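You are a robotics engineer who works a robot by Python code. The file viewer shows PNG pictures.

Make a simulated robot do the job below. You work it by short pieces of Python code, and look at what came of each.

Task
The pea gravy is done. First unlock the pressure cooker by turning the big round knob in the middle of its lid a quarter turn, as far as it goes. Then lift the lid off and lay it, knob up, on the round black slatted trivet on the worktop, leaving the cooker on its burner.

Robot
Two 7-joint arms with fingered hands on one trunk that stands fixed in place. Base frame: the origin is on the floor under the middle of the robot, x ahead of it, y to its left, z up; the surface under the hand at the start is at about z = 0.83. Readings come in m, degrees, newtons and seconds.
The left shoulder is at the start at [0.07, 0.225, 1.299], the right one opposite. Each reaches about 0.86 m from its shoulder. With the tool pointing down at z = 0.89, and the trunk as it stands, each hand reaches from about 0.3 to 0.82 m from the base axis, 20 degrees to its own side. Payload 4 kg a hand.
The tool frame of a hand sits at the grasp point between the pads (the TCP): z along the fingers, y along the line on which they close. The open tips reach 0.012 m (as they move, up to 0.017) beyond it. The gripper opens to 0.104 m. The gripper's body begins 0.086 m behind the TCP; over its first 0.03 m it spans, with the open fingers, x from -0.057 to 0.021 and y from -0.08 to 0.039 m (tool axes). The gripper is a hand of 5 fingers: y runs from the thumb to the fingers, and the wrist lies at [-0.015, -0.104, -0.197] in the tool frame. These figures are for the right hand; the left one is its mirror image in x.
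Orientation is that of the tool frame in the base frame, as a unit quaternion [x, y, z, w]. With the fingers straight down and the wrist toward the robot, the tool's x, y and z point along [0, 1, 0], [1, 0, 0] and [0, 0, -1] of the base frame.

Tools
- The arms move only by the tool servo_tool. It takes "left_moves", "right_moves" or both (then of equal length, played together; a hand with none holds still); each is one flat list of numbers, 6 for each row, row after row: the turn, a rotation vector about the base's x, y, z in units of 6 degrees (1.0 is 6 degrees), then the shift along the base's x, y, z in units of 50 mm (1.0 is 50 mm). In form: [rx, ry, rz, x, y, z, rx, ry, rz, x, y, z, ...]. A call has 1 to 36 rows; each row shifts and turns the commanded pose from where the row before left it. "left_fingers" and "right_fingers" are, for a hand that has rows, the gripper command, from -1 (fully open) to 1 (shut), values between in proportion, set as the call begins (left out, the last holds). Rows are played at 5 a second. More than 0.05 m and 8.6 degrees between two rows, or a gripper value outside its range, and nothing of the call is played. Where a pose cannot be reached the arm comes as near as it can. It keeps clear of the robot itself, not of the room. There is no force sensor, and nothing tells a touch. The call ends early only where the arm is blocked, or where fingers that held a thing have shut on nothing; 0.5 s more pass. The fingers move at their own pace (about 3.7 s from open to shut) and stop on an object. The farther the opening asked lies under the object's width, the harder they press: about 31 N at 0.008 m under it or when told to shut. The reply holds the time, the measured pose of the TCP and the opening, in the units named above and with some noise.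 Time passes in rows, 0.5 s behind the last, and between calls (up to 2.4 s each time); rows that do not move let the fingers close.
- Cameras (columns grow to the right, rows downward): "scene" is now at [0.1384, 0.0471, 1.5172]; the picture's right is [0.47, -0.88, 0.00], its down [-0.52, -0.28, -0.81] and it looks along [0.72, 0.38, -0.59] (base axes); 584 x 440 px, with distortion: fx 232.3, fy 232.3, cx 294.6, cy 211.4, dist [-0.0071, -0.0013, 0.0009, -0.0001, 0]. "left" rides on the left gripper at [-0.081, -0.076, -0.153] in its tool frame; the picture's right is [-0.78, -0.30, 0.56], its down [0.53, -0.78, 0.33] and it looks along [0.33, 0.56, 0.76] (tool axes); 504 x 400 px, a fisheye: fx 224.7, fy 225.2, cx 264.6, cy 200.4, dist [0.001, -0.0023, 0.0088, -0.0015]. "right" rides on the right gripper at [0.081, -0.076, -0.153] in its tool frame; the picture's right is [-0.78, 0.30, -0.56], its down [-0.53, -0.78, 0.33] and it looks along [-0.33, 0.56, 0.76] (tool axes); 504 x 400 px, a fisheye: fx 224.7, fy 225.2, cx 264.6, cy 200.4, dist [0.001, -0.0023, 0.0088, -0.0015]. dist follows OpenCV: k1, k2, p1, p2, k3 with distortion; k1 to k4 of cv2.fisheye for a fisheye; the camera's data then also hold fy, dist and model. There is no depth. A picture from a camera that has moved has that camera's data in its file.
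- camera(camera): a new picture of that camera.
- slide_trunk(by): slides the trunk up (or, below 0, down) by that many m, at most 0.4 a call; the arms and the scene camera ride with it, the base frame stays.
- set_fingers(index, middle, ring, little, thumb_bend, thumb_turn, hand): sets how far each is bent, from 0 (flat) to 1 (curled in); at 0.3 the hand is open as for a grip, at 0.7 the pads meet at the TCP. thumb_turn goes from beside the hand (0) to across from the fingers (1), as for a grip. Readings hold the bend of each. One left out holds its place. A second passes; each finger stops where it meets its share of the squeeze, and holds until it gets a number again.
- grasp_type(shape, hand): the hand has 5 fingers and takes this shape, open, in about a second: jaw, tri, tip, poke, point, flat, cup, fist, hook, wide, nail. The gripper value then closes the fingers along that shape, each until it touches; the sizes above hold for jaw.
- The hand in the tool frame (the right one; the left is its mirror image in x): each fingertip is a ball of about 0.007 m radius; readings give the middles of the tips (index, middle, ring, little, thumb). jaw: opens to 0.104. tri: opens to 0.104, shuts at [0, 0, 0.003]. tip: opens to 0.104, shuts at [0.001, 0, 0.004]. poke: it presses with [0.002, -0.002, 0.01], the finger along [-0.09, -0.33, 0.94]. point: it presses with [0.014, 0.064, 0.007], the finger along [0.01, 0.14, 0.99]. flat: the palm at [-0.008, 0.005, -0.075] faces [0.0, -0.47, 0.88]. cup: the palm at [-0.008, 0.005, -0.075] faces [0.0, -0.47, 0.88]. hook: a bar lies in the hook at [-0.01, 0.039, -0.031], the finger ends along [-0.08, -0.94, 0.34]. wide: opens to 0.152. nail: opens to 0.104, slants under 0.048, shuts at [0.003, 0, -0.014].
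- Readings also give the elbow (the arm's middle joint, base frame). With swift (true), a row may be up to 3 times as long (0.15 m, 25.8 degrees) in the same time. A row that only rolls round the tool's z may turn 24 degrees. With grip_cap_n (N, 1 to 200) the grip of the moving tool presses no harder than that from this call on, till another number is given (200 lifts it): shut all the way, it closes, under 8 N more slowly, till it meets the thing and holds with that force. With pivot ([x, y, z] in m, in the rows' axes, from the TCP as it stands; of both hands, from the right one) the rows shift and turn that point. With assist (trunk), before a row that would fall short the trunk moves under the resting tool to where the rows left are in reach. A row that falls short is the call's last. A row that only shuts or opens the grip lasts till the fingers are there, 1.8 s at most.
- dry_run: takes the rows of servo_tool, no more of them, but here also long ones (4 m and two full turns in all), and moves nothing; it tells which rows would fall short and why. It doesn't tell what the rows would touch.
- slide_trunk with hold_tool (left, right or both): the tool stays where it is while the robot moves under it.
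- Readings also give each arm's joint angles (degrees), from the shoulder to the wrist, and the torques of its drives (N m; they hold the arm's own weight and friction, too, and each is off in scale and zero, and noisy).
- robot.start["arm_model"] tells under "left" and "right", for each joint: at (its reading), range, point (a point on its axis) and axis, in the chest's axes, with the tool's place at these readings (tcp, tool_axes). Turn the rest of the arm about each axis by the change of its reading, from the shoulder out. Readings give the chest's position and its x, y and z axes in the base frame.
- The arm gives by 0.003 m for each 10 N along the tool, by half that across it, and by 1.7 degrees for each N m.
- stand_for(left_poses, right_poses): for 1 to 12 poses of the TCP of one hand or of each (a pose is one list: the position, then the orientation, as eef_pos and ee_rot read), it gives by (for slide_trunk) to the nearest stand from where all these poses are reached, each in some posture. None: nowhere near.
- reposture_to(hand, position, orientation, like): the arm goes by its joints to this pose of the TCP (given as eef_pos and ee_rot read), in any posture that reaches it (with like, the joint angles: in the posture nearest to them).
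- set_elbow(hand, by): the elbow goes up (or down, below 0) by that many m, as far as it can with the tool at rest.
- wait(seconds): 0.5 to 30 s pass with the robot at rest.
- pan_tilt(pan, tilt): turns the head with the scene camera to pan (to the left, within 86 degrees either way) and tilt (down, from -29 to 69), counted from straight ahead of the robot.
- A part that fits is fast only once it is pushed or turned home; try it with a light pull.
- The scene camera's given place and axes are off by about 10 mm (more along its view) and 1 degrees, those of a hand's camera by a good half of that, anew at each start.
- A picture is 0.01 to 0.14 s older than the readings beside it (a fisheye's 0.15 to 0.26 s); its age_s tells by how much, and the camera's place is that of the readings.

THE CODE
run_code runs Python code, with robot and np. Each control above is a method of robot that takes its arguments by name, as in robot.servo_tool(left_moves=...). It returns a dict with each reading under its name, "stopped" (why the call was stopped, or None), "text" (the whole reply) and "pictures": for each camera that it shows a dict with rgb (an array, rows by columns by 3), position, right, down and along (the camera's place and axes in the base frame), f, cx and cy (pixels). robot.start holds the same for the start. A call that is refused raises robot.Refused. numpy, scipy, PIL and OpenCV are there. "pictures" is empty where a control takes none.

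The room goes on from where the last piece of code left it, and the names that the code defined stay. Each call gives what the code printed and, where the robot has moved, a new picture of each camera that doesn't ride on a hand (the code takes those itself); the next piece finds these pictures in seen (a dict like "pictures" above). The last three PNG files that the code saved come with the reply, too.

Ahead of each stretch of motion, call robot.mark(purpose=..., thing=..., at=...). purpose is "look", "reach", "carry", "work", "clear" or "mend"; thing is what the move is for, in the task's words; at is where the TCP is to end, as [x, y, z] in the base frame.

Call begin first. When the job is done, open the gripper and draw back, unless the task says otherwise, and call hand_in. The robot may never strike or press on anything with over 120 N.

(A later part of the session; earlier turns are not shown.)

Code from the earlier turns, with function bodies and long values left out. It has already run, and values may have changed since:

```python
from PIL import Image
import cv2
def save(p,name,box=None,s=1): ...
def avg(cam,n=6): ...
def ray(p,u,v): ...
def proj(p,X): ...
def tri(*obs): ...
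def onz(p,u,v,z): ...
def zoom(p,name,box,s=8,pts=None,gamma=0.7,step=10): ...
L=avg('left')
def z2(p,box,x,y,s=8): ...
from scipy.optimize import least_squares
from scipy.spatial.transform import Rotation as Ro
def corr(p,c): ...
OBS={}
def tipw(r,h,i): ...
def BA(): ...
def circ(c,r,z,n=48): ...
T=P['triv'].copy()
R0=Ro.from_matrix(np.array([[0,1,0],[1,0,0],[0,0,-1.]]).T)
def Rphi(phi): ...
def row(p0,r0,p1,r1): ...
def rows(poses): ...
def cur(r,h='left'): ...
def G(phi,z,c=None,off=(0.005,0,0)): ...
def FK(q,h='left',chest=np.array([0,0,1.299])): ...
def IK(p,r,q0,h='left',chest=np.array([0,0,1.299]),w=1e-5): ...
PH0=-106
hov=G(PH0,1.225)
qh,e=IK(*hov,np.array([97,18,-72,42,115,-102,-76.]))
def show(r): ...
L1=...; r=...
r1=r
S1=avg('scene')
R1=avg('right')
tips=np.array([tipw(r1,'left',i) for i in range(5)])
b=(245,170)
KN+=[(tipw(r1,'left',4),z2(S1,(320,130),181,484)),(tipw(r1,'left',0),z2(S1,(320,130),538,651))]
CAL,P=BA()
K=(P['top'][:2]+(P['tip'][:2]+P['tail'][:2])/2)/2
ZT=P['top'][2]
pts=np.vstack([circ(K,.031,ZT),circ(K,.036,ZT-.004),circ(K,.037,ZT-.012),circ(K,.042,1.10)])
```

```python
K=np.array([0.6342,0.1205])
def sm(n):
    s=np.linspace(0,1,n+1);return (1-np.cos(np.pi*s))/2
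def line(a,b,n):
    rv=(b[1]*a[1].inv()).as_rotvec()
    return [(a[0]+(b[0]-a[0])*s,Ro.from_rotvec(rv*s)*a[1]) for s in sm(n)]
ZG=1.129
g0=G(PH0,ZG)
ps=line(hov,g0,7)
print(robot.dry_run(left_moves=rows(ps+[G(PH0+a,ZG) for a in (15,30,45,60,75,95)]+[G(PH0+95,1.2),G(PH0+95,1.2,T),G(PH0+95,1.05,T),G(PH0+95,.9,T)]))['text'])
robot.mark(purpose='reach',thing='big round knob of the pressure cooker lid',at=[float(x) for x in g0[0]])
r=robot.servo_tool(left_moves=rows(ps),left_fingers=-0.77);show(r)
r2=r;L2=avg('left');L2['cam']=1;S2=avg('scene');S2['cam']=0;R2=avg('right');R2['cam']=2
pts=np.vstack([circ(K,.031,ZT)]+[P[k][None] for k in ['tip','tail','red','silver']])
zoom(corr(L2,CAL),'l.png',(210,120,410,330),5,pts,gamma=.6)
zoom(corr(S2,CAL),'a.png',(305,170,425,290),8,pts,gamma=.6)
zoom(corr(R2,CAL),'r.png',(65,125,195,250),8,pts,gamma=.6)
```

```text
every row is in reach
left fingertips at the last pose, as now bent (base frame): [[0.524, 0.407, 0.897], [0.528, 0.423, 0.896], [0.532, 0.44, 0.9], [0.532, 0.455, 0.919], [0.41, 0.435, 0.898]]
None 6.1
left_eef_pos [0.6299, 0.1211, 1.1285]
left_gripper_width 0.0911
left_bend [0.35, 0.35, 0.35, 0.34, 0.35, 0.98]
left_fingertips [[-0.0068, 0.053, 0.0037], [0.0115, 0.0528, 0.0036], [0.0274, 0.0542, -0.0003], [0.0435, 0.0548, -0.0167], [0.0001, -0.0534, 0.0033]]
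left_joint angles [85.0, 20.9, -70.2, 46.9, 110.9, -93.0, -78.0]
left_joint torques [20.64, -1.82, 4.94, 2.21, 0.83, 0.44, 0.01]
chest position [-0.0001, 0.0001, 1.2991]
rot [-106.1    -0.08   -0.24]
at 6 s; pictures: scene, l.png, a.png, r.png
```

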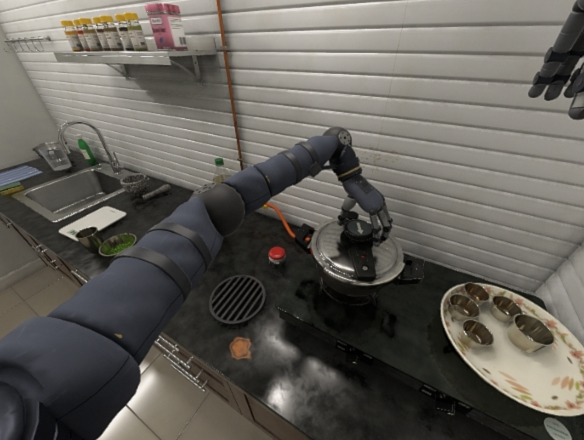

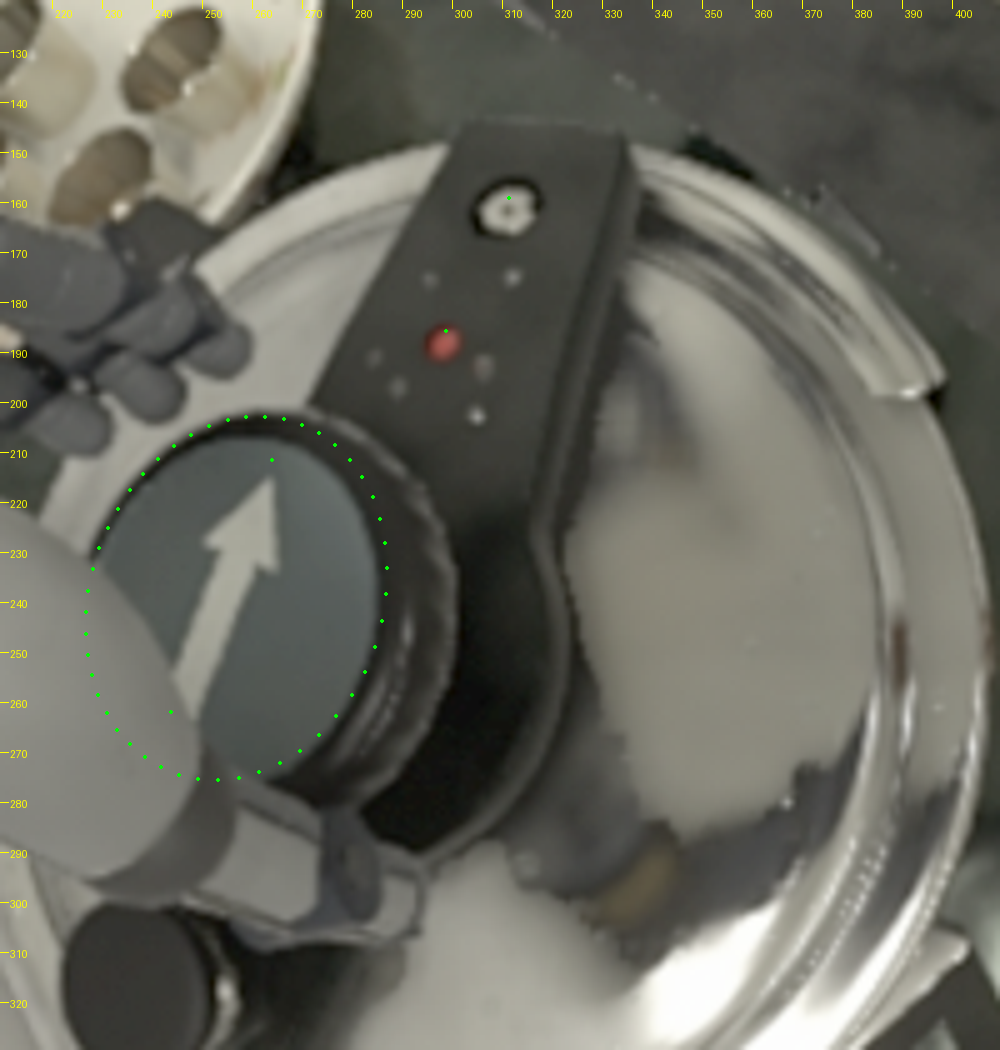

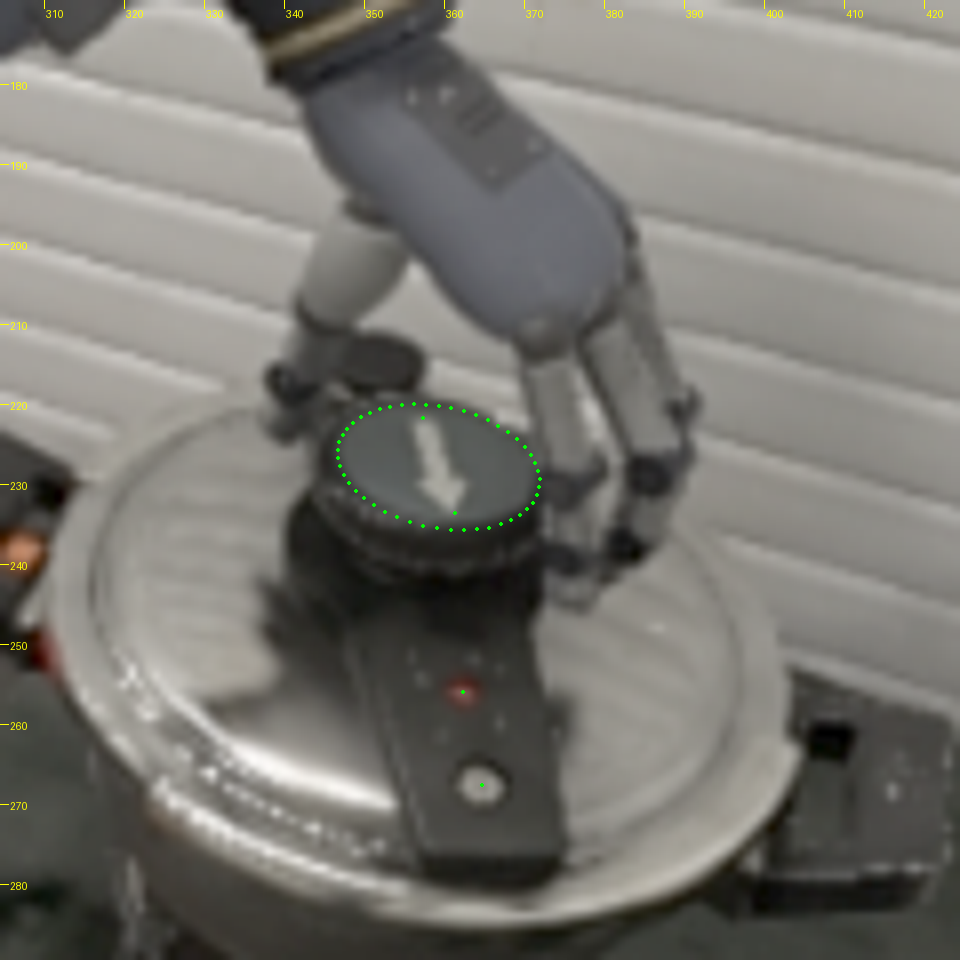

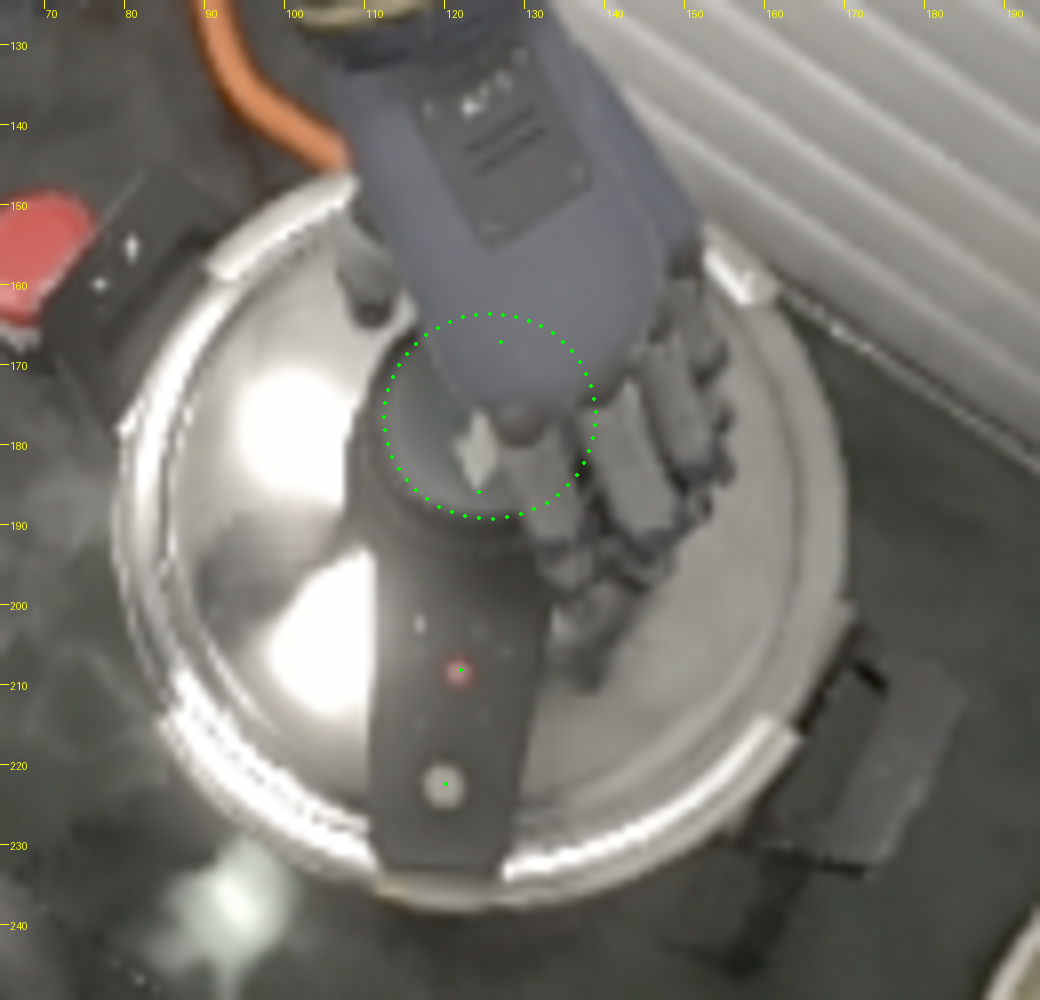

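```python
b=(210,120)
OBS['tip'].append(z2(L2,b,272,476,5));OBS['red'].append(z2(L2,b,443,343,5));OBS['silver'].append(z2(L2,b,507,210,5))
KN+=[(tipw(r2,'left',0),z2(L2,b,222,349,5)),(tipw(r2,'left',1),z2(L2,b,155,392,5)),(tipw(r2,'left',2),z2(L2,b,82,424,5))]
CAL,P=BA()
print((P['top'][:2]+(P['tip'][:2]+P['tail'][:2])/2)/2)
ed=[(250,436),(310,457),(355,512),(378,590),(370,660),(335,730),(275,778),(190,450),(140,492),(105,560)]
E=np.array([onz(*z2(corr(L2,CAL),b,x,y,5),P['top'][2])[:2] for x,y in ed])
s=least_squares(lambda c:np.linalg.norm(E-c[:2],axis=1)-c[2],[.63,.12,.03]);print(s.x,s.fun.round(4))
print(cur(r2)[1].inv().apply(np.r_[s.x[:2],P['top'][2]]-cur(r2)[0]))
```

```text
cost 25.345644075498363 163
[[ 0.009  -0.0059  0.0195  0.0011 -0.0068 -0.0039]
 [ 0.0015  0.0002 -0.0068 -0.0092 -0.0024 -0.0044]
 [ 0.005   0.0072  0.0059 -0.0063  0.0068 -0.0101]]
tip [0.6139 0.1096 1.1345] [0.001  0.0009 0.0017] [[-0.0, -0.1], [-0.3, 0.4], [0.4, -0.0], [-0.2, 0.8], [0.1, -0.7]]
tail [0.6532 0.131  1.1366] [0.0012 0.0009 0.0021] [[0.0, -0.0], [0.2, -0.1], [0.1, -0.1], [0.1, 0.1]]
red [0.5791 0.0913 1.0983] [0.0008 0.0009 0.0017] [[0.1, 0.0], [-0.1, -0.1], [0.3, -0.1], [0.0, 0.7], [0.2, -0.4]]
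silver [0.5496 0.0774 1.0945] [0.0007 0.0009 0.0017] [[0.1, 0.2], [-0.3, -0.1], [0.3, -0.1], [0.2, 0.5], [0.0, -0.5]]
top [0.6342 0.1217 1.1351] [0.001  0.0009 0.002 ] [[-0.3, 0.1], [0.1, 0.1], [0.1, -0.2], [-0.1, -0.1]]
valve [0.6973 0.1571 1.1215] [0.0023 0.0013 0.0028] [[0.1, -0.1], [-0.4, -0.1], [-0.1, 0.7]]
stain [0.3522 0.3262 0.8262] [0.0013 0.0013 0.0039] [[0.1, -0.1], [0.1, -0.3], [-0.3, 0.4], [0.2, 0.1]]
triv [0.4668 0.4294 0.8343] [0.002  0.0025 0.0061] [[0.3, 0.1], [-0.1, -0.1], [-0.4, 0.1]]
cap [0.6658 0.4007 0.8848] [0.002  0.0024 0.0052] [[-0.1, 0.2], [0.1, -0.2], [-0.1, -0.1], [-0.0, 0.1]]
yel [0.8479 0.5995 0.9241] [0.0069 0.0058 0.0086] [[0.1, 0.5], [0.2, -0.0], [-0.2, -1.3]]
b1 [ 0.6946 -0.1866  1.0023] [0.0045 0.0028 0.0054] [[-0.1, -0.0], [0.1, 0.1]]
b2 [ 0.6336 -0.1563  1.0043] [0.0039 0.0025 0.0052] [[-0.2, -0.1], [0.3, 0.2]]
b3 [ 0.5738 -0.1802  1.0042] [0.0032 0.0024 0.0047] [[-0.1, -0.0], [0.1, 0.1]]
b5 [ 0.6261 -0.2801  1.0198] [0.0043 0.0036 0.0053] [[-0.2, -0.0], [0.3, 0.2]]
m1 [ 0.5175 -0.2051  0.9689] [0.0031 0.0026 0.0051] [[0.0, 0.0], [-0.0, -0.0]]
m2 [ 0.7033 -0.3502  0.9753] [0.0058 0.005  0.0066] [[0.1, 0.0], [-0.2, -0.1]]
m3 [ 0.7383 -0.2923  0.9783] [0.0059 0.0043 0.0065] [[-0.0, -0.0], [0.0, 0.0]]
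[[-0.1, 0.1], [-0.1, -0.7], [0.2, -0.3], [0.8, -0.8], [0.1, 0.0], [-0.3, -0.3], [1.9, -0.6], [-2.0, 2.2], [-1.4, 2.0], [-0.8, 1.8], [-1.4, -0.4], [-2.0, -0.1], [-1.1, 0.6], [0.3, 0.2], [-0.9, 0.2], [0.3, -0.8], [0.0, 0.6], [0.7, 0.0]]
[0.63386834 0.12098609]
[0.63615116 0.12186035 0.03081418] [ 0.0004 -0.0004 -0.0009 -0.0001  0.0003  0.0005 -0.      0.0009  0.0004 -0.001 ]
[ 0.00581204 -0.00243949 -0.00662248]
at 6 s; pictures: none, as the robot has not moved
```

```python
K=np.array([0.6346,0.1217]);ZG=1.127
g1=G(PH0,ZG)
r=robot.servo_tool(left_moves=rows([g0,g1])+[0.]*6*4,left_fingers=1);show(r)
def look(n=4):
    global Ln,Sn,Rn
    Ln=avg('left',n);Ln['cam']=1;Sn=avg('scene',n);Sn['cam']=0;Rn=avg('right',n);Rn['cam']=2
    return Ln,Sn,Rn
def std():
    pts=np.vstack([circ(K,.031,1.135)]+[P[k][None] for k in ['tip','tail','red','silver']])
    zoom(corr(Ln,CAL),'l.png',(200,120,420,350),4,pts,gamma=.6)
    zoom(corr(Sn,CAL),'a.png',(290,180,430,310),7,pts,gamma=.6)
    zoom(corr(Rn,CAL),'r.png',(65,125,195,250),7,pts,gamma=.6)
r3=r;L3,S3,R3=look();std()
```

```text
None 7.5
left_eef_pos [0.6304, 0.1255, 1.1245]
left_gripper_width 0.0654
left_bend [0.44, 0.43, 0.47, 0.48, 0.46, 0.99]
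left_fingertips [[-0.0052, 0.04, 0.0043], [0.0101, 0.0417, 0.0036], [0.0272, 0.0388, -0.0003], [0.0421, 0.0354, -0.0105], [-0.0015, -0.0402, 0.0033]]
left_joint angles [84.8, 21.0, -70.3, 46.7, 110.8, -93.0, -78.4]
left_joint torques [21.47, -2.28, 5.11, 3.93, 1.52, 0.71, -0.03]
chest position [-0.0003, 0.0011, 1.299]
rot [-106.1     0.02   -0.11]
at 7 s; pictures: scene, l.png, a.png, r.png
```

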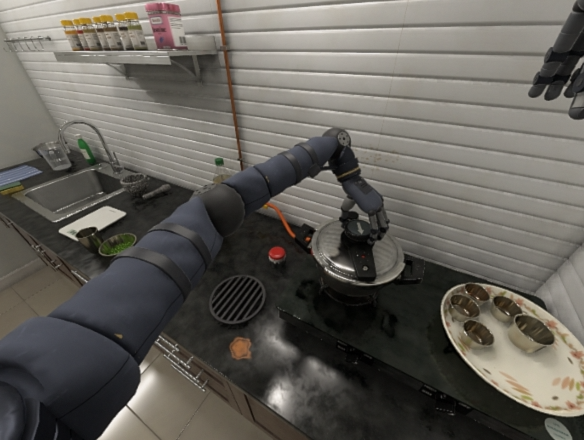

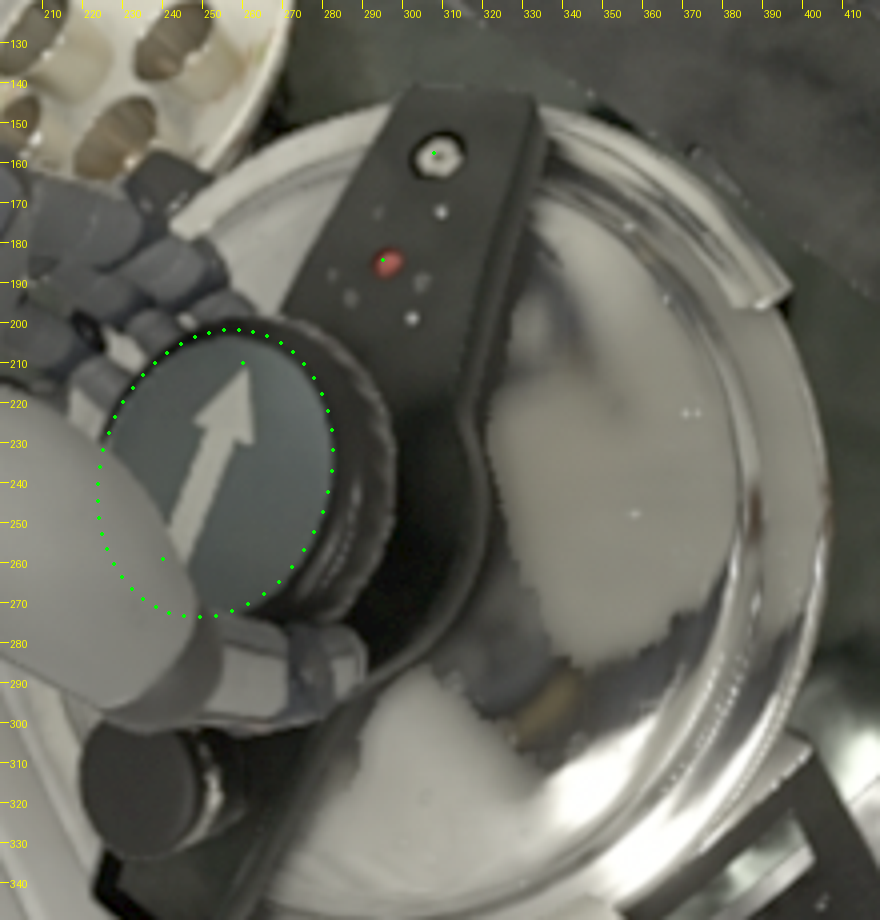

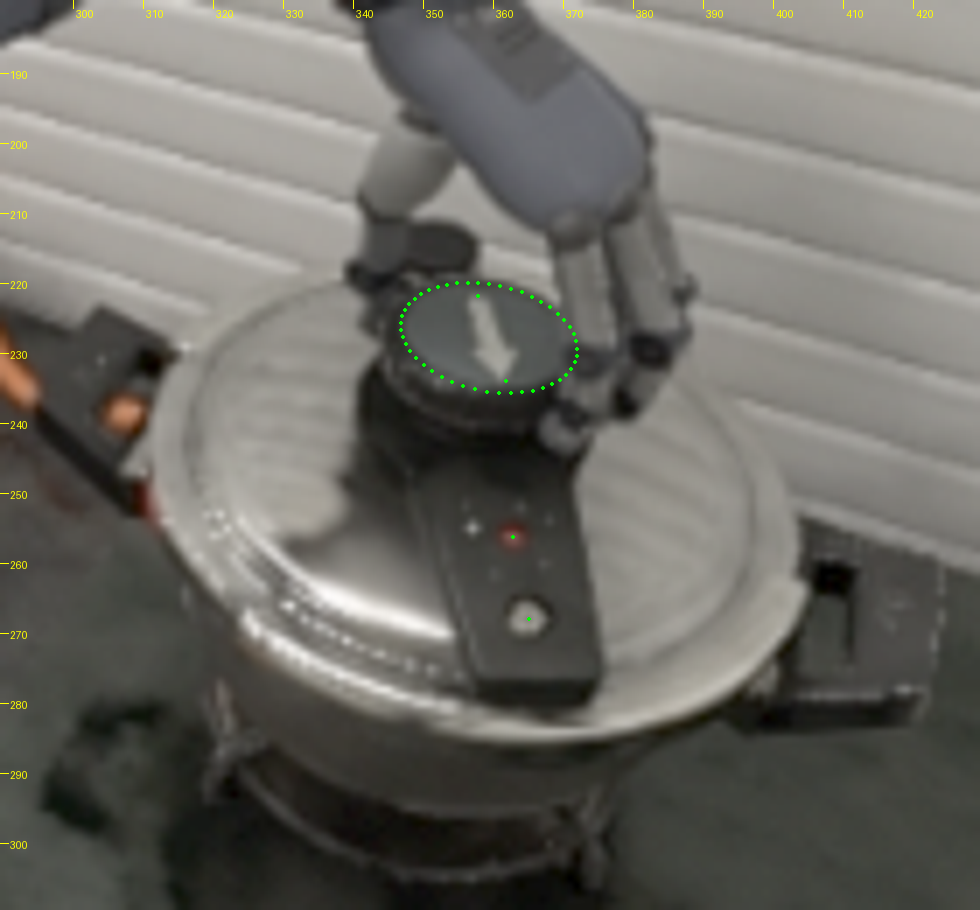

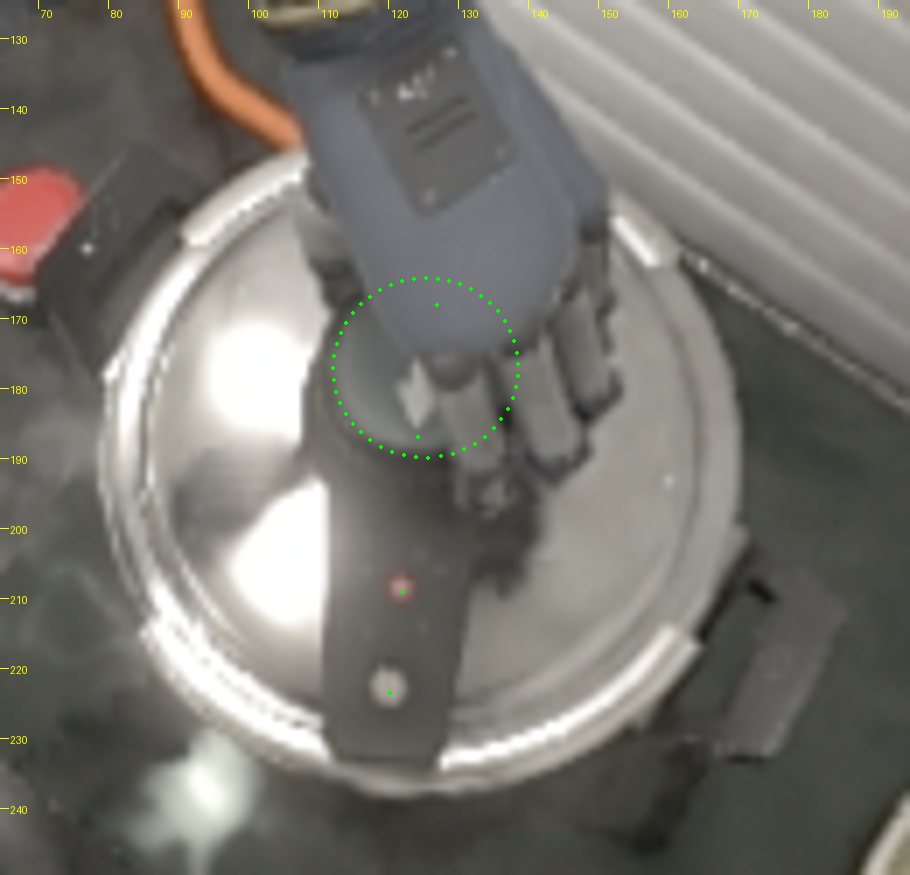

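```python
KC=np.array([0.6355,0.1226,1.1248])
pg=np.array([0.6302,0.1253,1.1248])
OFF=Rphi(PH0).inv().apply(KC-pg);print(OFF)
def H(a,c=KC): 
    rr=Rphi(PH0+a);return np.array(c)-rr.apply(OFF),rr
robot.mark(purpose='work',thing='big round knob of the pressure cooker lid',at=[float(x) for x in H(90)[0]])
ps=[g1]+[H(a) for a in (1,4,9,14,18,20)]
r=robot.servo_tool(left_moves=rows(ps));show(r);cmd=ps[-1]
r4=r;L4,S4,R4=look();std()
```

```text
[0.00583891 0.00113453 0.        ]
None 9.2
left_eef_pos [0.629, 0.1234, 1.1241]
left_gripper_width 0.059
left_bend [0.45, 0.44, 0.47, 0.49, 0.5, 1.0]
left_fingertips [[-0.0052, 0.04, 0.0043], [0.0109, 0.0413, 0.0043], [0.0279, 0.0376, 0.0001], [0.0427, 0.0375, -0.0128], [0.0002, -0.0404, 0.0026]]
left_joint angles [83.4, 29.5, -72.2, 62.8, 108.1, -78.3, -55.2]
left_joint torques [20.03, -1.33, 5.96, 1.52, 0.75, 0.61, 0.11]
chest position [-0.0, -0.0012, 1.2995]
rot [-86.1   -0.23   0.12]
at 9 s; pictures: scene, l.png, a.png, r.png
```

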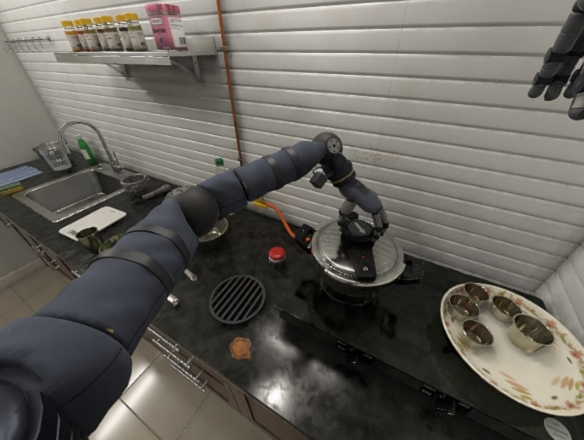

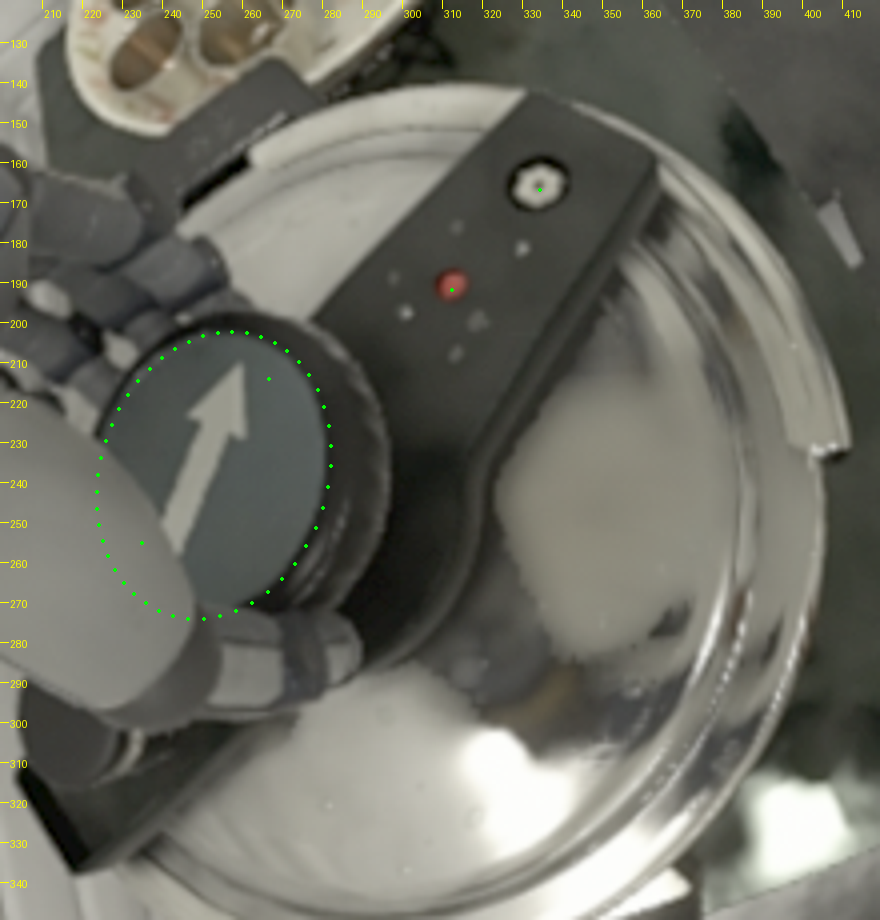

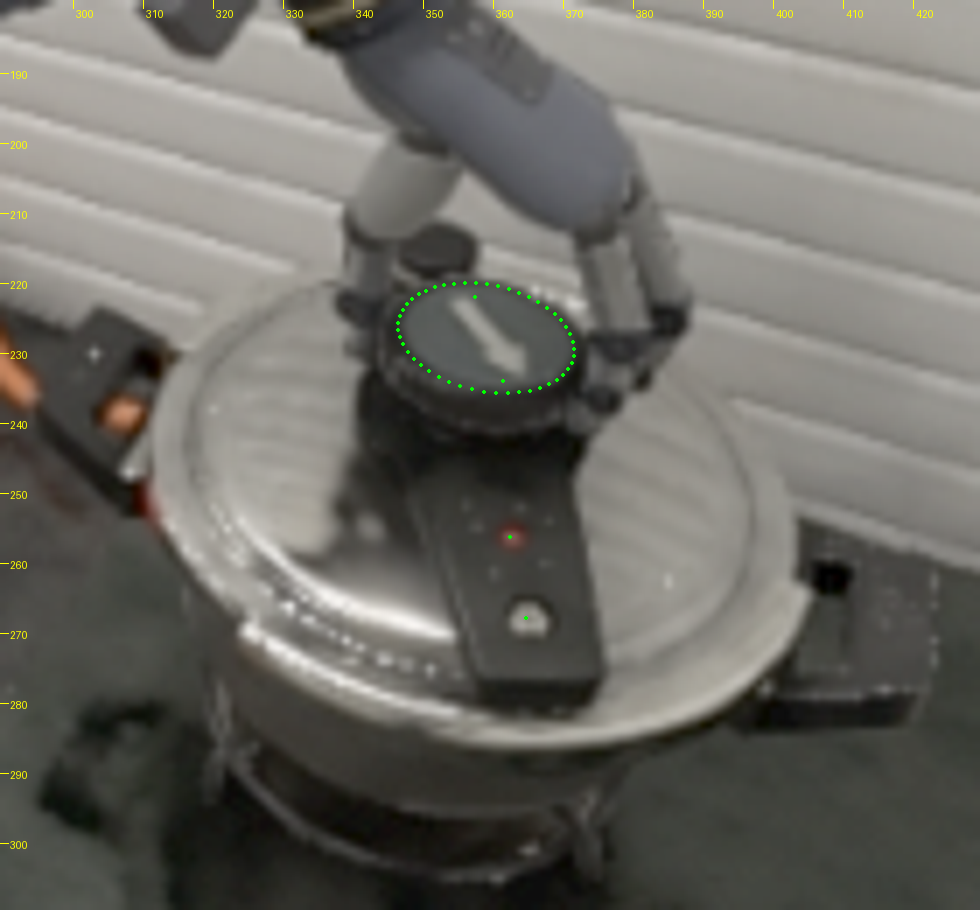

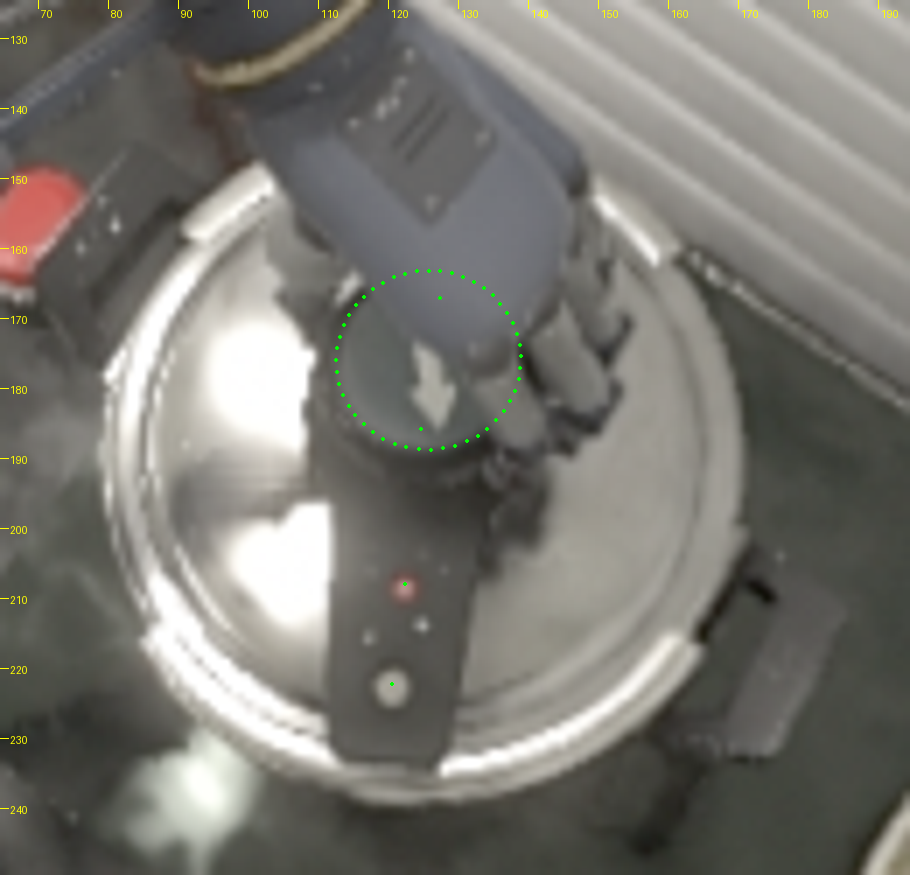

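```python
ps=[H(20+72*s) for s in sm(14)]
d=robot.dry_run(left_moves=rows(ps))['text'];print(d)
if d.startswith('every'):
    r=robot.servo_tool(left_moves=rows(ps));show(r);cmd=ps[-1];print(cmd[0])
    r5=r;L5,S5,R5=look();std()
```

```text
every row is in reach
left fingertips at the last pose, as now bent (base frame): [[0.67, 0.102, 1.121], [0.675, 0.118, 1.121], [0.676, 0.135, 1.125], [0.679, 0.15, 1.138], [0.594, 0.127, 1.122]]
None 12.2
left_eef_pos [0.6328, 0.1167, 1.125]
left_gripper_width 0.0588
left_bend [0.45, 0.44, 0.47, 0.49, 0.5, 1.0]
left_fingertips [[-0.0052, 0.04, 0.0043], [0.0109, 0.0413, 0.0043], [0.0279, 0.0376, 0.0001], [0.0427, 0.0375, -0.0128], [0.0006, -0.04, 0.0029]]
left_joint angles [90.1, 36.3, -86.0, 92.6, 64.5, -67.2, 46.4]
left_joint torques [18.15, -0.97, 7.35, 0.62, -0.71, 0.81, 0.21]
chest position [0.0001, -0.0014, 1.299]
rot [-14.38   0.16   0.02]
[0.63298661 0.117209   1.1248    ]
at 12 s; pictures: scene, l.png, a.png, r.png
```

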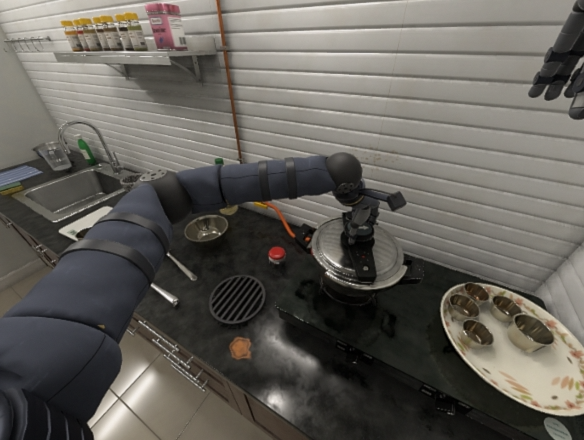

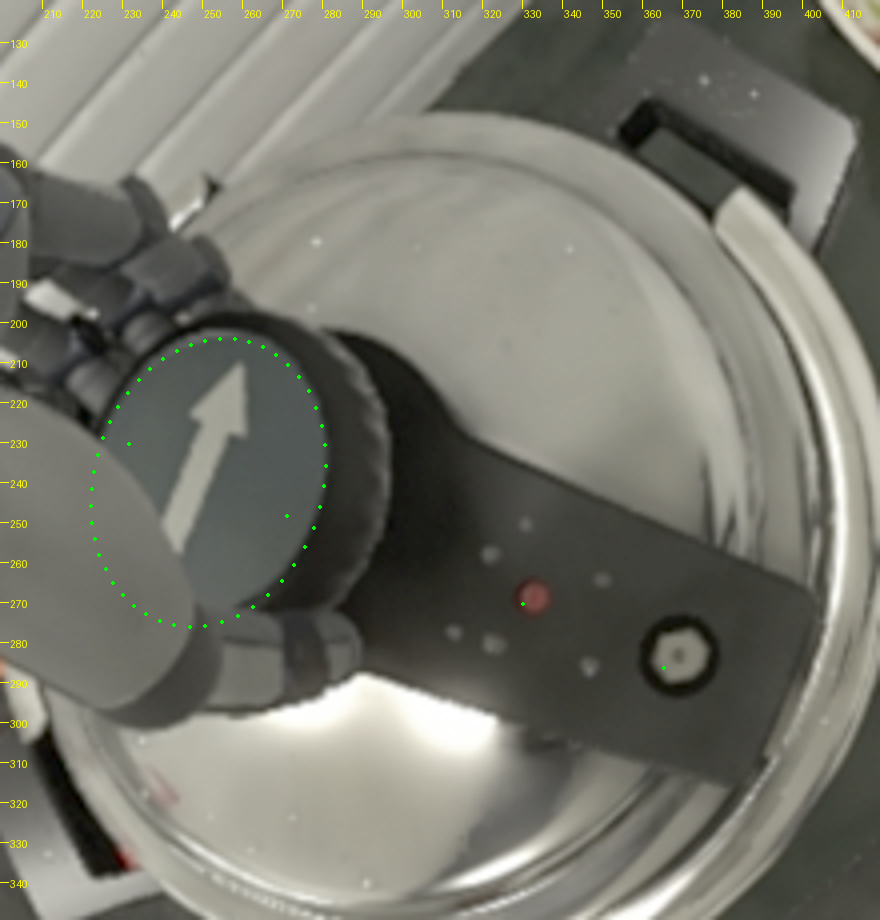

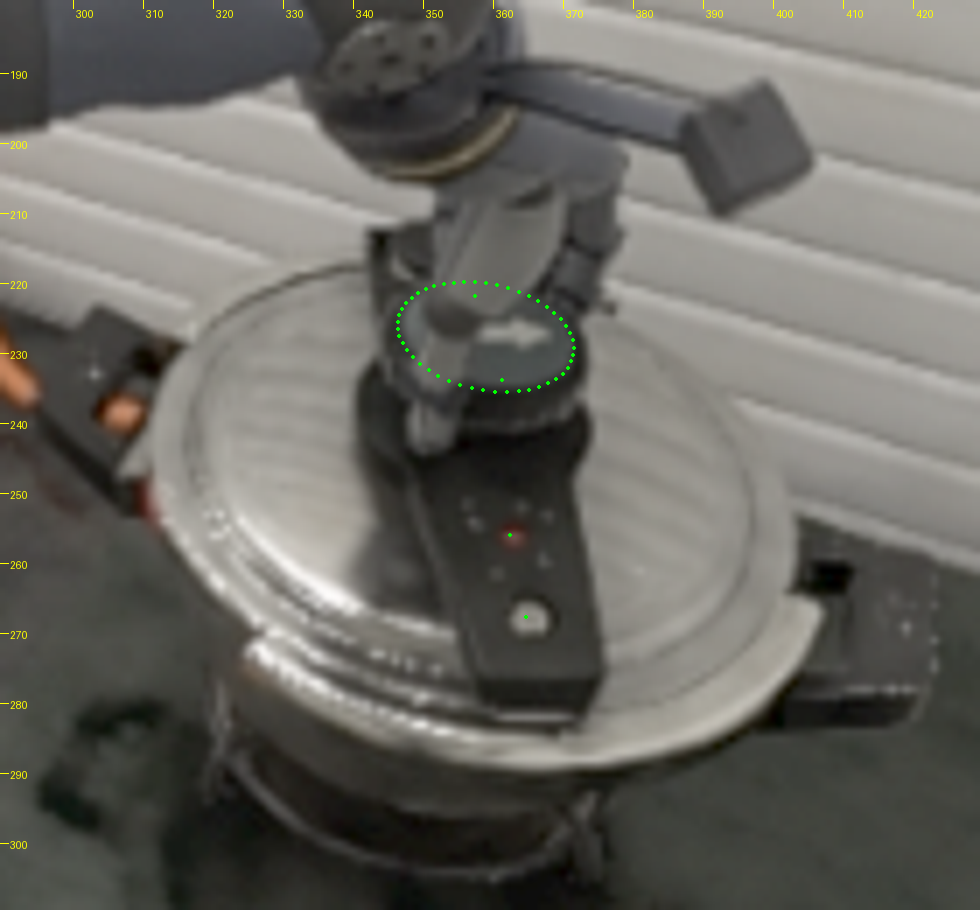

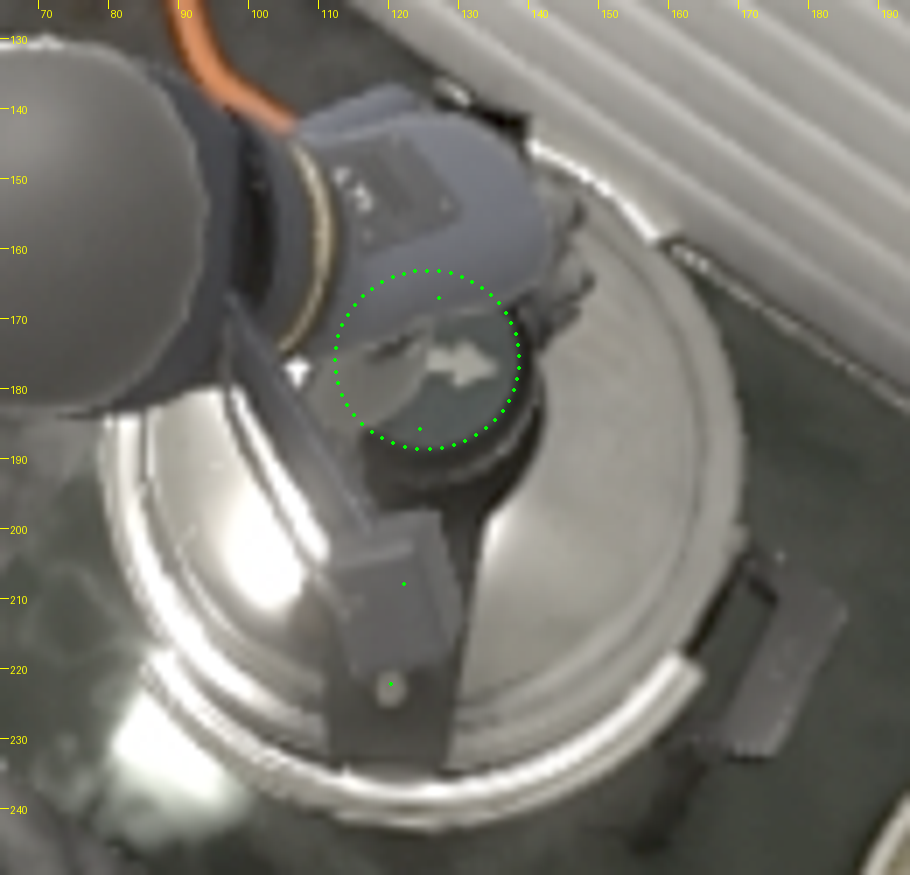

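```python
from scipy import ndimage as ndi
def ortho(p,c,z,half=.045,res=.0003):
    n=int(2*half/res);g=(np.arange(n)-n/2)*res
    X,Y=np.meshgrid(g,g);pts=np.stack([c[0]+X.ravel(),c[1]-Y.ravel(),np.full(n*n,z)],1)
    uv=proj(corr(p,CAL),pts).reshape(n,n,2).astype(np.float32)
    return cv2.remap(p['rgb'],uv[...,0],uv[...,1],cv2.INTER_CUBIC)
def arrow(p):
    im=ortho(p,KC,1.135);g=im.mean(2);n=len(g);yy,xx=np.mgrid[:n,:n]
    return im
ims=[arrow(p) for p in (L1,L3,L4,L5)]
Image.fromarray(np.hstack(ims)).save('a.png')
def ang(a,b): d=b-a;return np.degrees(np.arctan2(d[1],d[0]))
b=(200,120)
for nm,p,tip,sh,red,sil in [('L3',L3,(248,366),(176,545),(387,263),(438,156)),('L4',L4,(242,361),(171,537),(452,285),(538,185)),('L5',L5,(243,360),(171,537),(534,596),(679,655))]:
    pc=corr(p,CAL);f=lambda q,z:onz(*z2(pc,b,*q,4),z)
    a1=ang(f(sh,1.135),f(tip,1.135));a2=ang(f(red,1.0983),f(sil,1.0945));print(nm,a1,a2,a1-a2,f(red,1.0983),f(sil,1.0945))
# scene/right camera check of the lid's own turn
for nm,p in (('S3',S3),('S5',S5)):
    pc=corr(p,CAL);print(nm,onz(*z2(pc,(290,180),*{'S3':(526,619),'S5':(531,619)}[nm],7),1.0945))
```

```text
L3 -153.08101202927006 -154.43064353971093 1.3496315104408723 [0.57894693 0.09294115 1.0983    ] [0.54950001 0.0788519  1.0945    ]
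L4 -133.2506325035001 -153.6347840848775 20.38415158137741 [0.57850024 0.09026367 1.0983    ] [0.54926046 0.07577104 1.0945    ]
L5 -61.82075432745361 -153.09154423654172 91.27078990908811 [0.57878966 0.08834864 1.0983    ] [0.54959489 0.07353187 1.0945    ]
S3 [0.54900207 0.07826315 1.0945    ]
S5 [0.54964808 0.07561154 1.0945    ]
at 12 s; pictures: a.png
```

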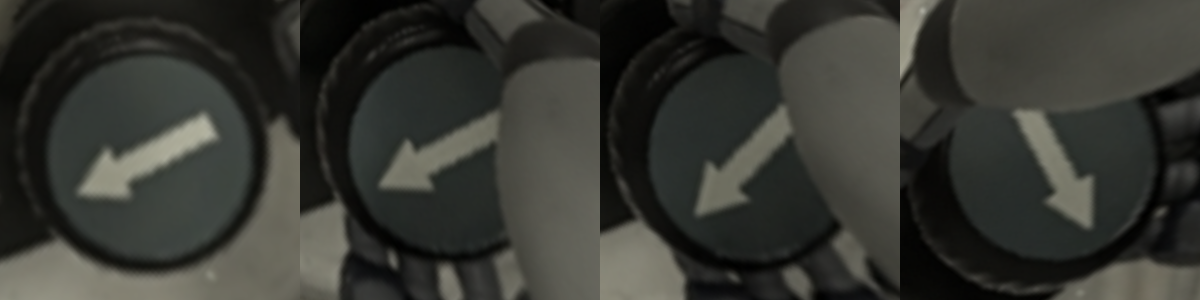

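```python
T=np.array([0.4675,0.428,0.845])
robot.mark(purpose='carry',thing='pressure cooker lid',at=[float(x) for x in H(92,[T[0],T[1],0.905])[0]])
ps=[H(92,KC+[0,0,dz]) for dz in (0,.002,.006,.012,.019,.024,.026)]
r=robot.servo_tool(left_moves=rows(ps));show(r);cmd=ps[-1];print(cmd[0])
r6=r;L6,S6,R6=look();std()
```

```text
None 14.5
left_eef_pos [0.6322, 0.1174, 1.1507]
left_gripper_width 0.0585
left_bend [0.45, 0.44, 0.48, 0.49, 0.5, 0.99]
left_fingertips [[-0.0041, 0.0396, 0.0048], [0.0109, 0.0413, 0.0043], [0.0273, 0.0352, 0.0004], [0.0427, 0.0375, -0.0128], [-0.0015, -0.0403, 0.0033]]
left_joint angles [92.2, 36.1, -84.3, 92.5, 66.6, -69.9, 45.7]
left_joint torques [23.46, -1.56, 11.35, 0.82, -1.0, 1.59, 0.07]
chest position [0.0014, 0.0001, 1.2984]
rot [-14.13   0.27  -0.21]
[0.63298661 0.117209   1.1508    ]
at 15 s; pictures: scene, l.png, a.png, r.png
```

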